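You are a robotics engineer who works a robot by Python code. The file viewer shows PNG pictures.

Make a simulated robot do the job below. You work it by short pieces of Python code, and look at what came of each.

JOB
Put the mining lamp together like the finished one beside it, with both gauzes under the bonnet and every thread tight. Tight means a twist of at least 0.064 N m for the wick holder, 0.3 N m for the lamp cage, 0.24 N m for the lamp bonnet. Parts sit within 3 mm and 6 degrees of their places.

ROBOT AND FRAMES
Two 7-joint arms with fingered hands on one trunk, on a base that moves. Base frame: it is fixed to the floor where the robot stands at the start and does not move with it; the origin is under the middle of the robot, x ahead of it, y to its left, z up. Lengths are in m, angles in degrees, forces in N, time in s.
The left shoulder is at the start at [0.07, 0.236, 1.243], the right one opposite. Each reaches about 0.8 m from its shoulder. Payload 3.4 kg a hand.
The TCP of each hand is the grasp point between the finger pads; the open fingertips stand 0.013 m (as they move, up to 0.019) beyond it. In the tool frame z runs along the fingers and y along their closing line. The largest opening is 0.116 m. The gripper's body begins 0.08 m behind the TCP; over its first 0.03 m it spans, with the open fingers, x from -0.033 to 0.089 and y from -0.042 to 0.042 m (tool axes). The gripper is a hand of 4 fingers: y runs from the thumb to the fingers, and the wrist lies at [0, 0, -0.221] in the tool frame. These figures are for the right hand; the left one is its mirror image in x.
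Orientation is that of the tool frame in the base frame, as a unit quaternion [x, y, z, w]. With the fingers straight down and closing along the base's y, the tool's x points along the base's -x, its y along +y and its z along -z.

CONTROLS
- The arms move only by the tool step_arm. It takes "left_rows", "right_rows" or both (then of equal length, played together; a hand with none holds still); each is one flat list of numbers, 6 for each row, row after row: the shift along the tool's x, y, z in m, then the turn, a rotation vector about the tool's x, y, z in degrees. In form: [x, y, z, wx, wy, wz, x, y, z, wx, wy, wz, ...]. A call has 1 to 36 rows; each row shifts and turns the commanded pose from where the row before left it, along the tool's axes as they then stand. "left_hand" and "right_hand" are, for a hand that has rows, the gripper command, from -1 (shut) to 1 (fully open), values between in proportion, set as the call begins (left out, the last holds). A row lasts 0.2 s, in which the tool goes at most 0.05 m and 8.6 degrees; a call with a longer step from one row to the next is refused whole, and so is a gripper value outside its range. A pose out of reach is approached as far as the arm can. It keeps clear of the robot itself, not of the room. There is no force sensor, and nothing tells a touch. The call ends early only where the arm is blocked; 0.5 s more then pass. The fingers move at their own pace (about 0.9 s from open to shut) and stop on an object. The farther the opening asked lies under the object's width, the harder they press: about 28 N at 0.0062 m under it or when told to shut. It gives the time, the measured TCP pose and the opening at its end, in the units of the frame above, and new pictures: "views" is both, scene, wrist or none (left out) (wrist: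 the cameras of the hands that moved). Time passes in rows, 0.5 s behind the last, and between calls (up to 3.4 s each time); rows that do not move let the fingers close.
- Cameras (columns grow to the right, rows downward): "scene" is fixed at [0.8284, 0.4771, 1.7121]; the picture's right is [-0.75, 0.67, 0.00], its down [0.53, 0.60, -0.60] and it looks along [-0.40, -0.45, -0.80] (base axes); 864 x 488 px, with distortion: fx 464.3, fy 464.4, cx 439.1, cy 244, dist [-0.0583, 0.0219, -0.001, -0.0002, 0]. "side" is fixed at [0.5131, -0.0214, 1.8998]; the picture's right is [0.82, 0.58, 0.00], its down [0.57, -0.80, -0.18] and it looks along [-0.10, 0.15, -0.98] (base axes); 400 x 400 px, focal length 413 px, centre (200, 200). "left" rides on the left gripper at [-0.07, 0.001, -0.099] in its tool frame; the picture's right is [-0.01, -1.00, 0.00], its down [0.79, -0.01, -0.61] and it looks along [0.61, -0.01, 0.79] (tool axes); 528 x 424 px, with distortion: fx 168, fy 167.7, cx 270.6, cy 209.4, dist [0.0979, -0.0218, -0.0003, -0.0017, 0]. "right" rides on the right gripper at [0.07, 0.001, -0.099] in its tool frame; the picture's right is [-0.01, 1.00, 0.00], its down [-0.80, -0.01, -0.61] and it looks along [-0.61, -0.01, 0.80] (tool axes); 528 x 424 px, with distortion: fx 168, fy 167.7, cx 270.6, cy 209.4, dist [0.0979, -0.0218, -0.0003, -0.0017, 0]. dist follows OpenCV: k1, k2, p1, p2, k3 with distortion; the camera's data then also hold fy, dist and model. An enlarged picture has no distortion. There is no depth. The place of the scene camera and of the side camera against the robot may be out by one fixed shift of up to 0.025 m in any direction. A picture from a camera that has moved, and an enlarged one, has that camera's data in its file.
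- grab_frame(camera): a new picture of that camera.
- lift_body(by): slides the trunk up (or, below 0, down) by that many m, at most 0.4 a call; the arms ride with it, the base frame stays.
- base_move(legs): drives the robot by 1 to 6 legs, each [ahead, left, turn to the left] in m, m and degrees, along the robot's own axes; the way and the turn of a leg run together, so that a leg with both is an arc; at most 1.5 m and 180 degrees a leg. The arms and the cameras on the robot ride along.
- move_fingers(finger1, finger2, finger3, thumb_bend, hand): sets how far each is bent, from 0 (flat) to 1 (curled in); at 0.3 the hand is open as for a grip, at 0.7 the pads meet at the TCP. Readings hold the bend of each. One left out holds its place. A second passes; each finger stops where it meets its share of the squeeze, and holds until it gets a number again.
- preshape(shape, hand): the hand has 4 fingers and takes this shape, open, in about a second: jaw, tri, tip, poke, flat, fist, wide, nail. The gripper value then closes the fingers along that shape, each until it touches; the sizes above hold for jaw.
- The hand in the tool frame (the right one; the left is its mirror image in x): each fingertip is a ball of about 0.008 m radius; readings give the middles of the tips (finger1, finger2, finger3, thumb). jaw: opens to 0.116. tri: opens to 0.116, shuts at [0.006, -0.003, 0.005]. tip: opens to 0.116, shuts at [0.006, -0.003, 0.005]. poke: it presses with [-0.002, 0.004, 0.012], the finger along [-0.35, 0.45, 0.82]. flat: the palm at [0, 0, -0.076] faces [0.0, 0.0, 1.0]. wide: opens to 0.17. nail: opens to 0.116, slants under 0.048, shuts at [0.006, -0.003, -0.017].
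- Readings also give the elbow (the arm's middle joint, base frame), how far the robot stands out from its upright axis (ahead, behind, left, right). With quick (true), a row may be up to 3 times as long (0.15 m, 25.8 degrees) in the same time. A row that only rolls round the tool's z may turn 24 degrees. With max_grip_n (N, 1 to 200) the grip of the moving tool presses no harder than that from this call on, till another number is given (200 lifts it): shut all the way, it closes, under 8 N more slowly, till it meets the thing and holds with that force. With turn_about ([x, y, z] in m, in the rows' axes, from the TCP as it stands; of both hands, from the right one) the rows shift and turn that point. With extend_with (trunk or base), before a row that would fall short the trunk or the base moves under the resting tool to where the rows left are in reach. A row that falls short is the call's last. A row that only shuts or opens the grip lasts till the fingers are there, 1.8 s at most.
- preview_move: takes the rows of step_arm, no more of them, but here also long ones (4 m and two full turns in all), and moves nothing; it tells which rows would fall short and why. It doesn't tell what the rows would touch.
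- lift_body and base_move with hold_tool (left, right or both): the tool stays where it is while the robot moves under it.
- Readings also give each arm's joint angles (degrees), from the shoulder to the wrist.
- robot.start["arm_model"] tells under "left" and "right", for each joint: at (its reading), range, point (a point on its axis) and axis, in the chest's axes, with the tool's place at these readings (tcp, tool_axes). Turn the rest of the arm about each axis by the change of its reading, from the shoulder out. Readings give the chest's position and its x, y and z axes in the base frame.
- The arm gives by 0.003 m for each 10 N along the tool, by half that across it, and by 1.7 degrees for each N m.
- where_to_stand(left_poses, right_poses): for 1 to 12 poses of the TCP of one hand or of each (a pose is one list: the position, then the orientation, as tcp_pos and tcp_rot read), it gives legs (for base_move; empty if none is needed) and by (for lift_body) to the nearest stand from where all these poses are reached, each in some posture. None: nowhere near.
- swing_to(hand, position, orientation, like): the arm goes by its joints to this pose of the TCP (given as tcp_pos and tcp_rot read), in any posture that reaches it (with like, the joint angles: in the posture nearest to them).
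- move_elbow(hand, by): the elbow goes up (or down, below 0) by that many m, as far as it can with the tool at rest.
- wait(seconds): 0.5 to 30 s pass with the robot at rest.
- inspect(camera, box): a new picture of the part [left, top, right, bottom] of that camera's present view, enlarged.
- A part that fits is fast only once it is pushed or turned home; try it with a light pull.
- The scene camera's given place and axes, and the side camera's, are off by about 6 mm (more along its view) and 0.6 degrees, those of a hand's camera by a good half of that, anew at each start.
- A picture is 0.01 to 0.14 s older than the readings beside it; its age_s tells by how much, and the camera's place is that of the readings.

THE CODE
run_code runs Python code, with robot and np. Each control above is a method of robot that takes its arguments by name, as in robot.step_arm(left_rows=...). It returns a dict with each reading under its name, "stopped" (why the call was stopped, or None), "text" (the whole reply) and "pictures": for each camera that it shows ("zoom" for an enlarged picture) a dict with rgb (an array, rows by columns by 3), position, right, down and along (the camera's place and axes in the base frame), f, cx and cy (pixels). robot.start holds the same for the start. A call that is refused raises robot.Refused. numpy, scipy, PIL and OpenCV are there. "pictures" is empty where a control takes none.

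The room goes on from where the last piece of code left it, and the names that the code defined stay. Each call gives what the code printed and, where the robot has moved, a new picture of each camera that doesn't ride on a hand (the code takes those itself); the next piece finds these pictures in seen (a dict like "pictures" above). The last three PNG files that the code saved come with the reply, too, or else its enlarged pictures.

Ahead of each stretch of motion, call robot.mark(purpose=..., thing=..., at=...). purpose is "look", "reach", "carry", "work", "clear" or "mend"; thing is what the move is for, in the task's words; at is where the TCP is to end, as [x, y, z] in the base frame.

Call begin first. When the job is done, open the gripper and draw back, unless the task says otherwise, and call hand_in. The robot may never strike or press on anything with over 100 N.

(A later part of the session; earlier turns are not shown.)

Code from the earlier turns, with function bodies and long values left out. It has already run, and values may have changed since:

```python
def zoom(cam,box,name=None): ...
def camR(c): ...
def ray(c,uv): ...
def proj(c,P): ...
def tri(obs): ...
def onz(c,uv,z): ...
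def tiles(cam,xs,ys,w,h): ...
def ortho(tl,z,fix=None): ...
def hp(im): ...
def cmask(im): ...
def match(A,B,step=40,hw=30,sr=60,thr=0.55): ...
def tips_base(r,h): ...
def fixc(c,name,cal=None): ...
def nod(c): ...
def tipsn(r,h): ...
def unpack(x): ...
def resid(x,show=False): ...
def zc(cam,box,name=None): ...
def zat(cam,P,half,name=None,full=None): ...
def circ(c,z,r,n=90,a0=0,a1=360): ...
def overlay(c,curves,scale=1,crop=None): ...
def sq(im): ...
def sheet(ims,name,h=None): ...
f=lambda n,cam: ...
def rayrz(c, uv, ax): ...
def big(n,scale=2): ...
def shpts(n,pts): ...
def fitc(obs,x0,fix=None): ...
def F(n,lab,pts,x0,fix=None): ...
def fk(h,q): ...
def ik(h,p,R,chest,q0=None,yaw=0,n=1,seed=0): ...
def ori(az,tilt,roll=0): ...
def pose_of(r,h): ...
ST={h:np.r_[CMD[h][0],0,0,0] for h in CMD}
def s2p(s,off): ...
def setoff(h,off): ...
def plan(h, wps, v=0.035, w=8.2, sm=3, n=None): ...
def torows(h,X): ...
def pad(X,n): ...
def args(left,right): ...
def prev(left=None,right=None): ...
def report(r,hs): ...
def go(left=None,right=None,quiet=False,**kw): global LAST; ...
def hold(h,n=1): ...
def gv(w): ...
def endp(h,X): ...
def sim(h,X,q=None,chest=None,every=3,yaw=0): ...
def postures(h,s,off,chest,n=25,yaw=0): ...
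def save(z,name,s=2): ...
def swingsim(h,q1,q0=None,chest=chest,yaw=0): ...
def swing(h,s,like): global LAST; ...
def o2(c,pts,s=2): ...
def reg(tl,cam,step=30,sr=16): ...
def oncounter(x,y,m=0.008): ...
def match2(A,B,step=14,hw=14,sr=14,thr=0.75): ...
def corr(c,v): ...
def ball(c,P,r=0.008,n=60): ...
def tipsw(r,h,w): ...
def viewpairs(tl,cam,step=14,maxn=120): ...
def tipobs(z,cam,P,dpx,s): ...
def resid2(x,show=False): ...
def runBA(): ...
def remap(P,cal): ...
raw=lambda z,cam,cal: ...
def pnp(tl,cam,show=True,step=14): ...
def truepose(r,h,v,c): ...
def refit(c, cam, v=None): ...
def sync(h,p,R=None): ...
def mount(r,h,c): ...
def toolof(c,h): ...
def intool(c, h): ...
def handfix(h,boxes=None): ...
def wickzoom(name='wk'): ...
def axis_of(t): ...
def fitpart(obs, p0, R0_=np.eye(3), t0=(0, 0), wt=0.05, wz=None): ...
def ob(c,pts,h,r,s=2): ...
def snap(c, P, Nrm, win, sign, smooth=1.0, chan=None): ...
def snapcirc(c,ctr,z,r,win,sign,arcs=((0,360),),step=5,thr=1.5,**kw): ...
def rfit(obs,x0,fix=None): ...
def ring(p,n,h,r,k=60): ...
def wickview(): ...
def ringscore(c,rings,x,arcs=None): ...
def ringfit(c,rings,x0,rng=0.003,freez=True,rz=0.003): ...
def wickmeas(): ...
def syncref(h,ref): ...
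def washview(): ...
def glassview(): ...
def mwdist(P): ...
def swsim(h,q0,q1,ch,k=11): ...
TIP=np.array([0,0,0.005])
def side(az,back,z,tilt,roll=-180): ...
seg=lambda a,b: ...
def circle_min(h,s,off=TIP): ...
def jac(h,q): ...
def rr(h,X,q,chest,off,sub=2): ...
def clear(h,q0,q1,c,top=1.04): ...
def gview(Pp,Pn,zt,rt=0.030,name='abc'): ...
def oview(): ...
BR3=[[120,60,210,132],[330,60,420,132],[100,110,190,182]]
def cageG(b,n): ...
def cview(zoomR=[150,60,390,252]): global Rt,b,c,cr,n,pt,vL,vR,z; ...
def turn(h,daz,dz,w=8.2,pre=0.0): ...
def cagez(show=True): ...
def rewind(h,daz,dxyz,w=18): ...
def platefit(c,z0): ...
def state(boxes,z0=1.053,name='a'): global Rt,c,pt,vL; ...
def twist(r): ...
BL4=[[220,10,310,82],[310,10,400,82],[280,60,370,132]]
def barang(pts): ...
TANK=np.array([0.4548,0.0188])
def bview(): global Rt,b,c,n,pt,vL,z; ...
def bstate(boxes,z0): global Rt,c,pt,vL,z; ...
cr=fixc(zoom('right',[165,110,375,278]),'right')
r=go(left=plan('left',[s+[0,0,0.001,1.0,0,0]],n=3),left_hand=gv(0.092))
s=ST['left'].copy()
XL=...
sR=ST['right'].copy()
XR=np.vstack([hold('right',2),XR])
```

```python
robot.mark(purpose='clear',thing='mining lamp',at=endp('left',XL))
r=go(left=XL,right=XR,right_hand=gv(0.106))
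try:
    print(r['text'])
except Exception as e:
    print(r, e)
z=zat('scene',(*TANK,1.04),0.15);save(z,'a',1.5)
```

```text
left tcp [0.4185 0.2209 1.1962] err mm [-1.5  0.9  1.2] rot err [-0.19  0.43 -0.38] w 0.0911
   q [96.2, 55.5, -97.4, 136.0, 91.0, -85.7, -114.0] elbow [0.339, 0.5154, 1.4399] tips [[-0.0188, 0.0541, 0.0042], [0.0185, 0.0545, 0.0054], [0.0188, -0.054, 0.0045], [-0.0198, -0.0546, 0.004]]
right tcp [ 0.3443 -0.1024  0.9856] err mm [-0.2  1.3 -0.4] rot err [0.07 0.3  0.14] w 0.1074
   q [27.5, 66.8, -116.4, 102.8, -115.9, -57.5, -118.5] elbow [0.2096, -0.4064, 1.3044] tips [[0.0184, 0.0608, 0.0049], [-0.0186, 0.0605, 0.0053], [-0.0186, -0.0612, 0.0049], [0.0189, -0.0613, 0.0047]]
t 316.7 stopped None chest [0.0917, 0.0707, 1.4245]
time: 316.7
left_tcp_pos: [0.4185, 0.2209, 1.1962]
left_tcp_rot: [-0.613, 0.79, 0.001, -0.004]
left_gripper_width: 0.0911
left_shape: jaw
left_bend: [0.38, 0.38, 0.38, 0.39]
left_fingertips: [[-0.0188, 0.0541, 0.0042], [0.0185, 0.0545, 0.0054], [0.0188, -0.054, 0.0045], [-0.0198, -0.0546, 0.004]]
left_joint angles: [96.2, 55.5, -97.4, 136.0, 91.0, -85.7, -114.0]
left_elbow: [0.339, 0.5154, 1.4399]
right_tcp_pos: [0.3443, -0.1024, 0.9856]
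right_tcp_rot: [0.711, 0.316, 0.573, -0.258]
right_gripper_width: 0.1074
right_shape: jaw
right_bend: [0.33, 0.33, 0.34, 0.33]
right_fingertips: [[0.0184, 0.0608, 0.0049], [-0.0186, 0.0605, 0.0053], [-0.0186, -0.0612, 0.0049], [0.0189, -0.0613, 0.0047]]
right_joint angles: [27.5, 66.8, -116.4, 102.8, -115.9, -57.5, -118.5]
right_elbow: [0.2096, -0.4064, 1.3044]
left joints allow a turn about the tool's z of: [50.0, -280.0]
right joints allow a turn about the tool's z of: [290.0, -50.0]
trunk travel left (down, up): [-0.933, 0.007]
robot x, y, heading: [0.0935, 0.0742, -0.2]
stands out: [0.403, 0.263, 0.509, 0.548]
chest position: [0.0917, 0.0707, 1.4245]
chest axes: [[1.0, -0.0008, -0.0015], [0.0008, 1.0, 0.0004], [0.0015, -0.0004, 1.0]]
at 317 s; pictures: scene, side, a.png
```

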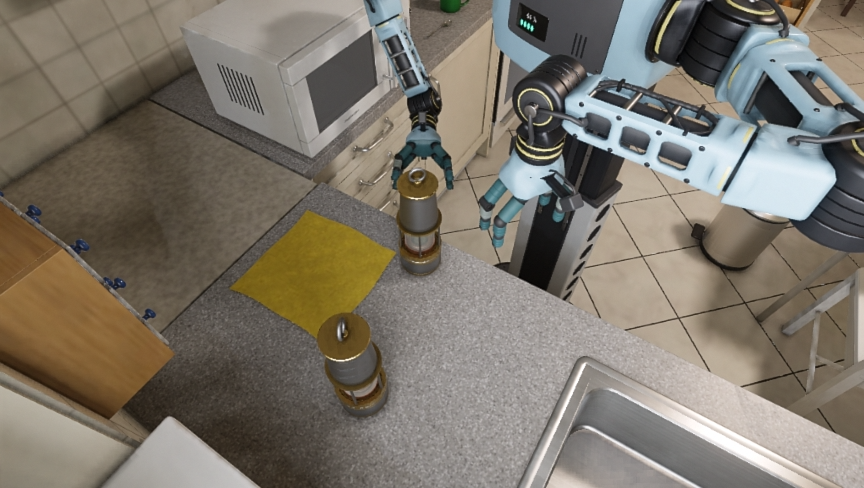

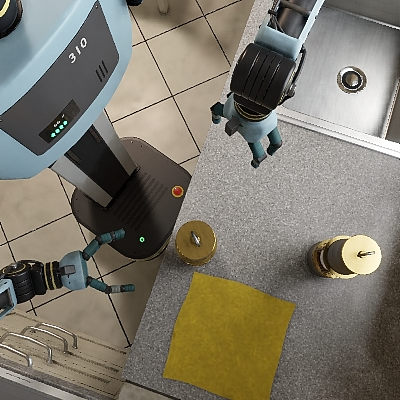

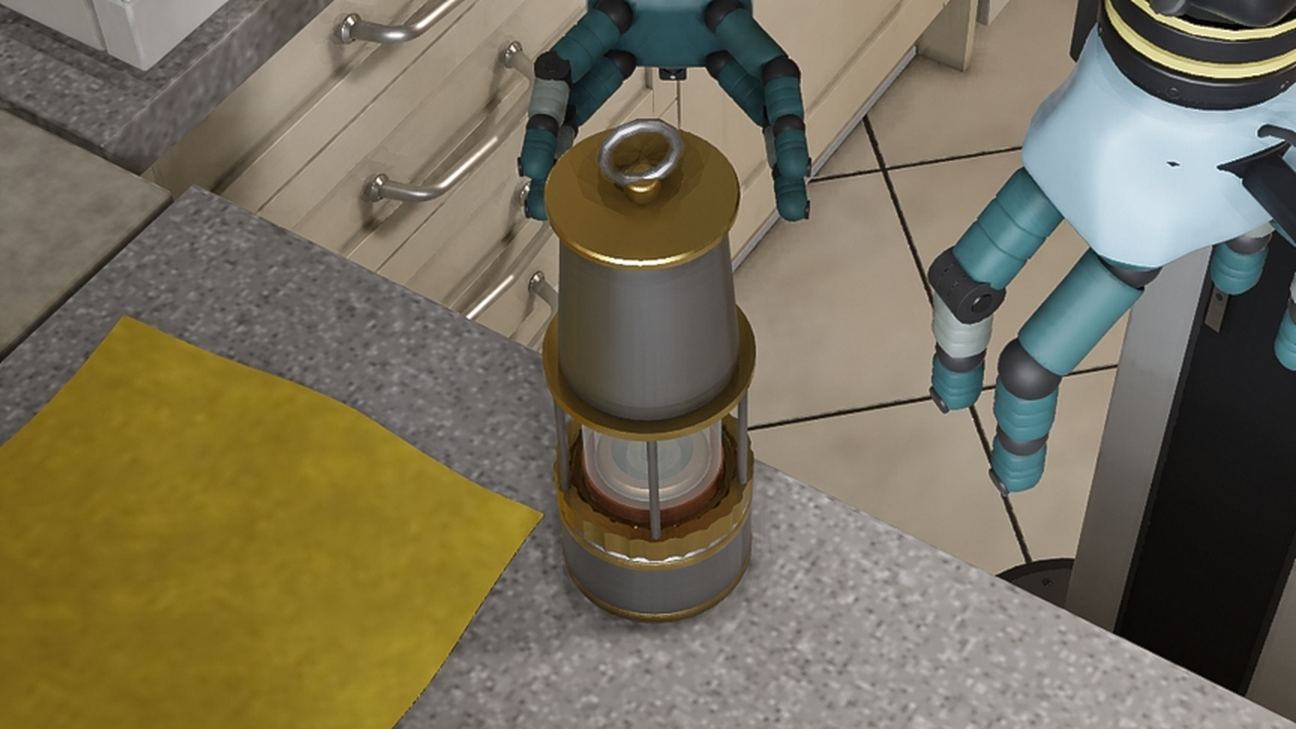

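```python
z=zat('scene',(0.7213,0.1749,1.04),0.15);save(z,'b',1.5)
g=robot.grab_frame(camera='right')
p=g['pictures']['right']
save(p,'c',2)
```

```text
at 317 s; pictures: b.png, c.png
```

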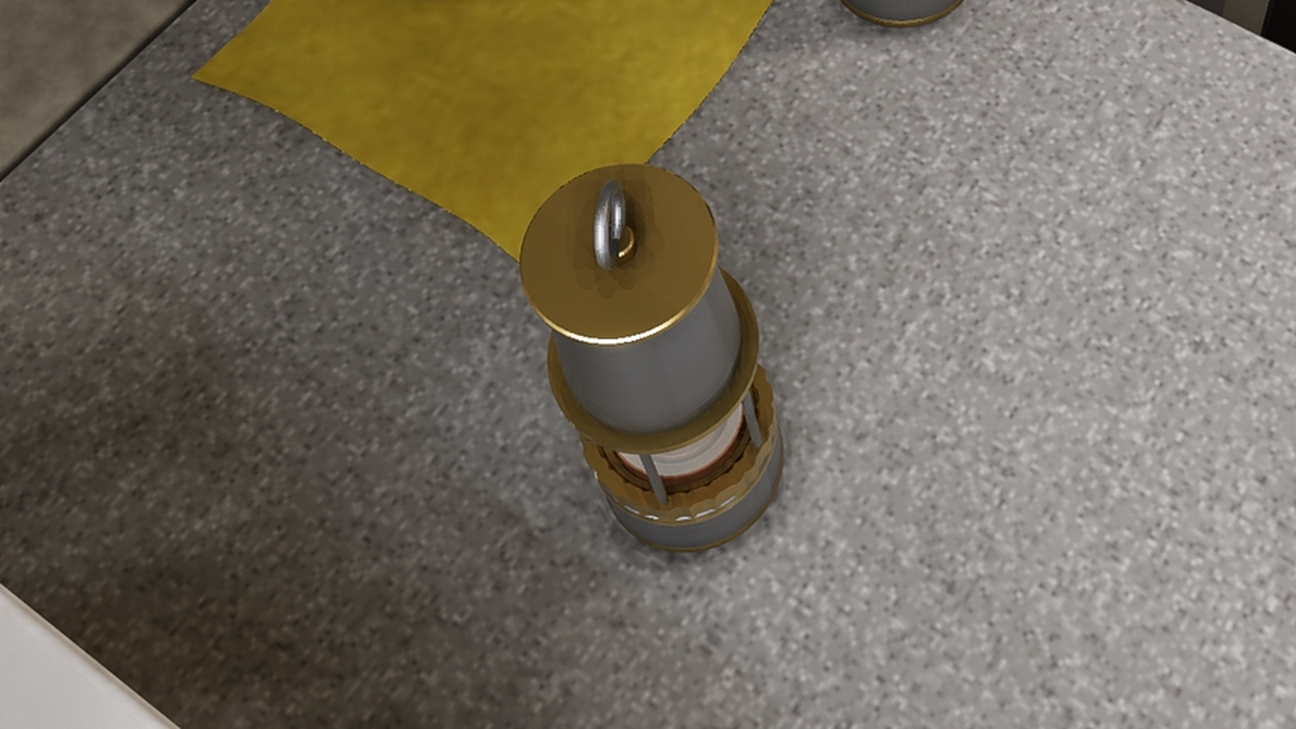

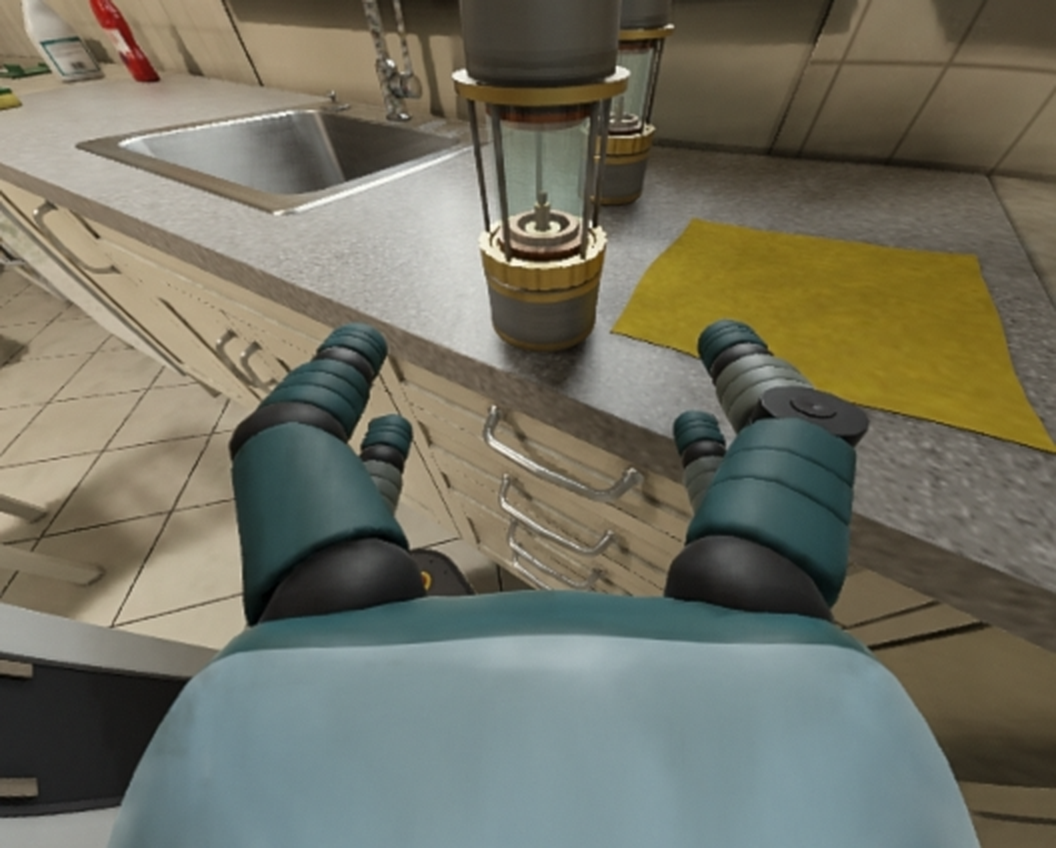

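```python
g=robot.inspect(camera='right',box=[190,0,390,185])
save(g['pictures']['zoom'],'d',2)
```

```text
at 317 s; pictures: d.png
```

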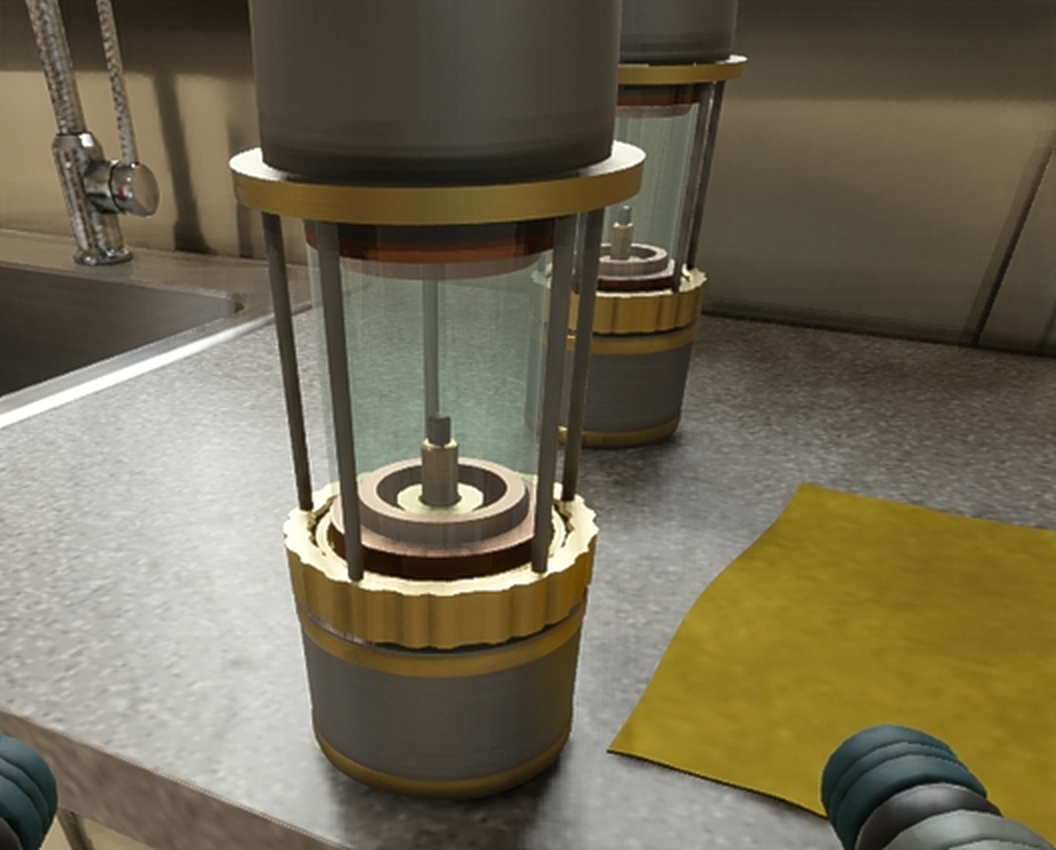

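Request:
hand_in()

```text
Handed in.
```

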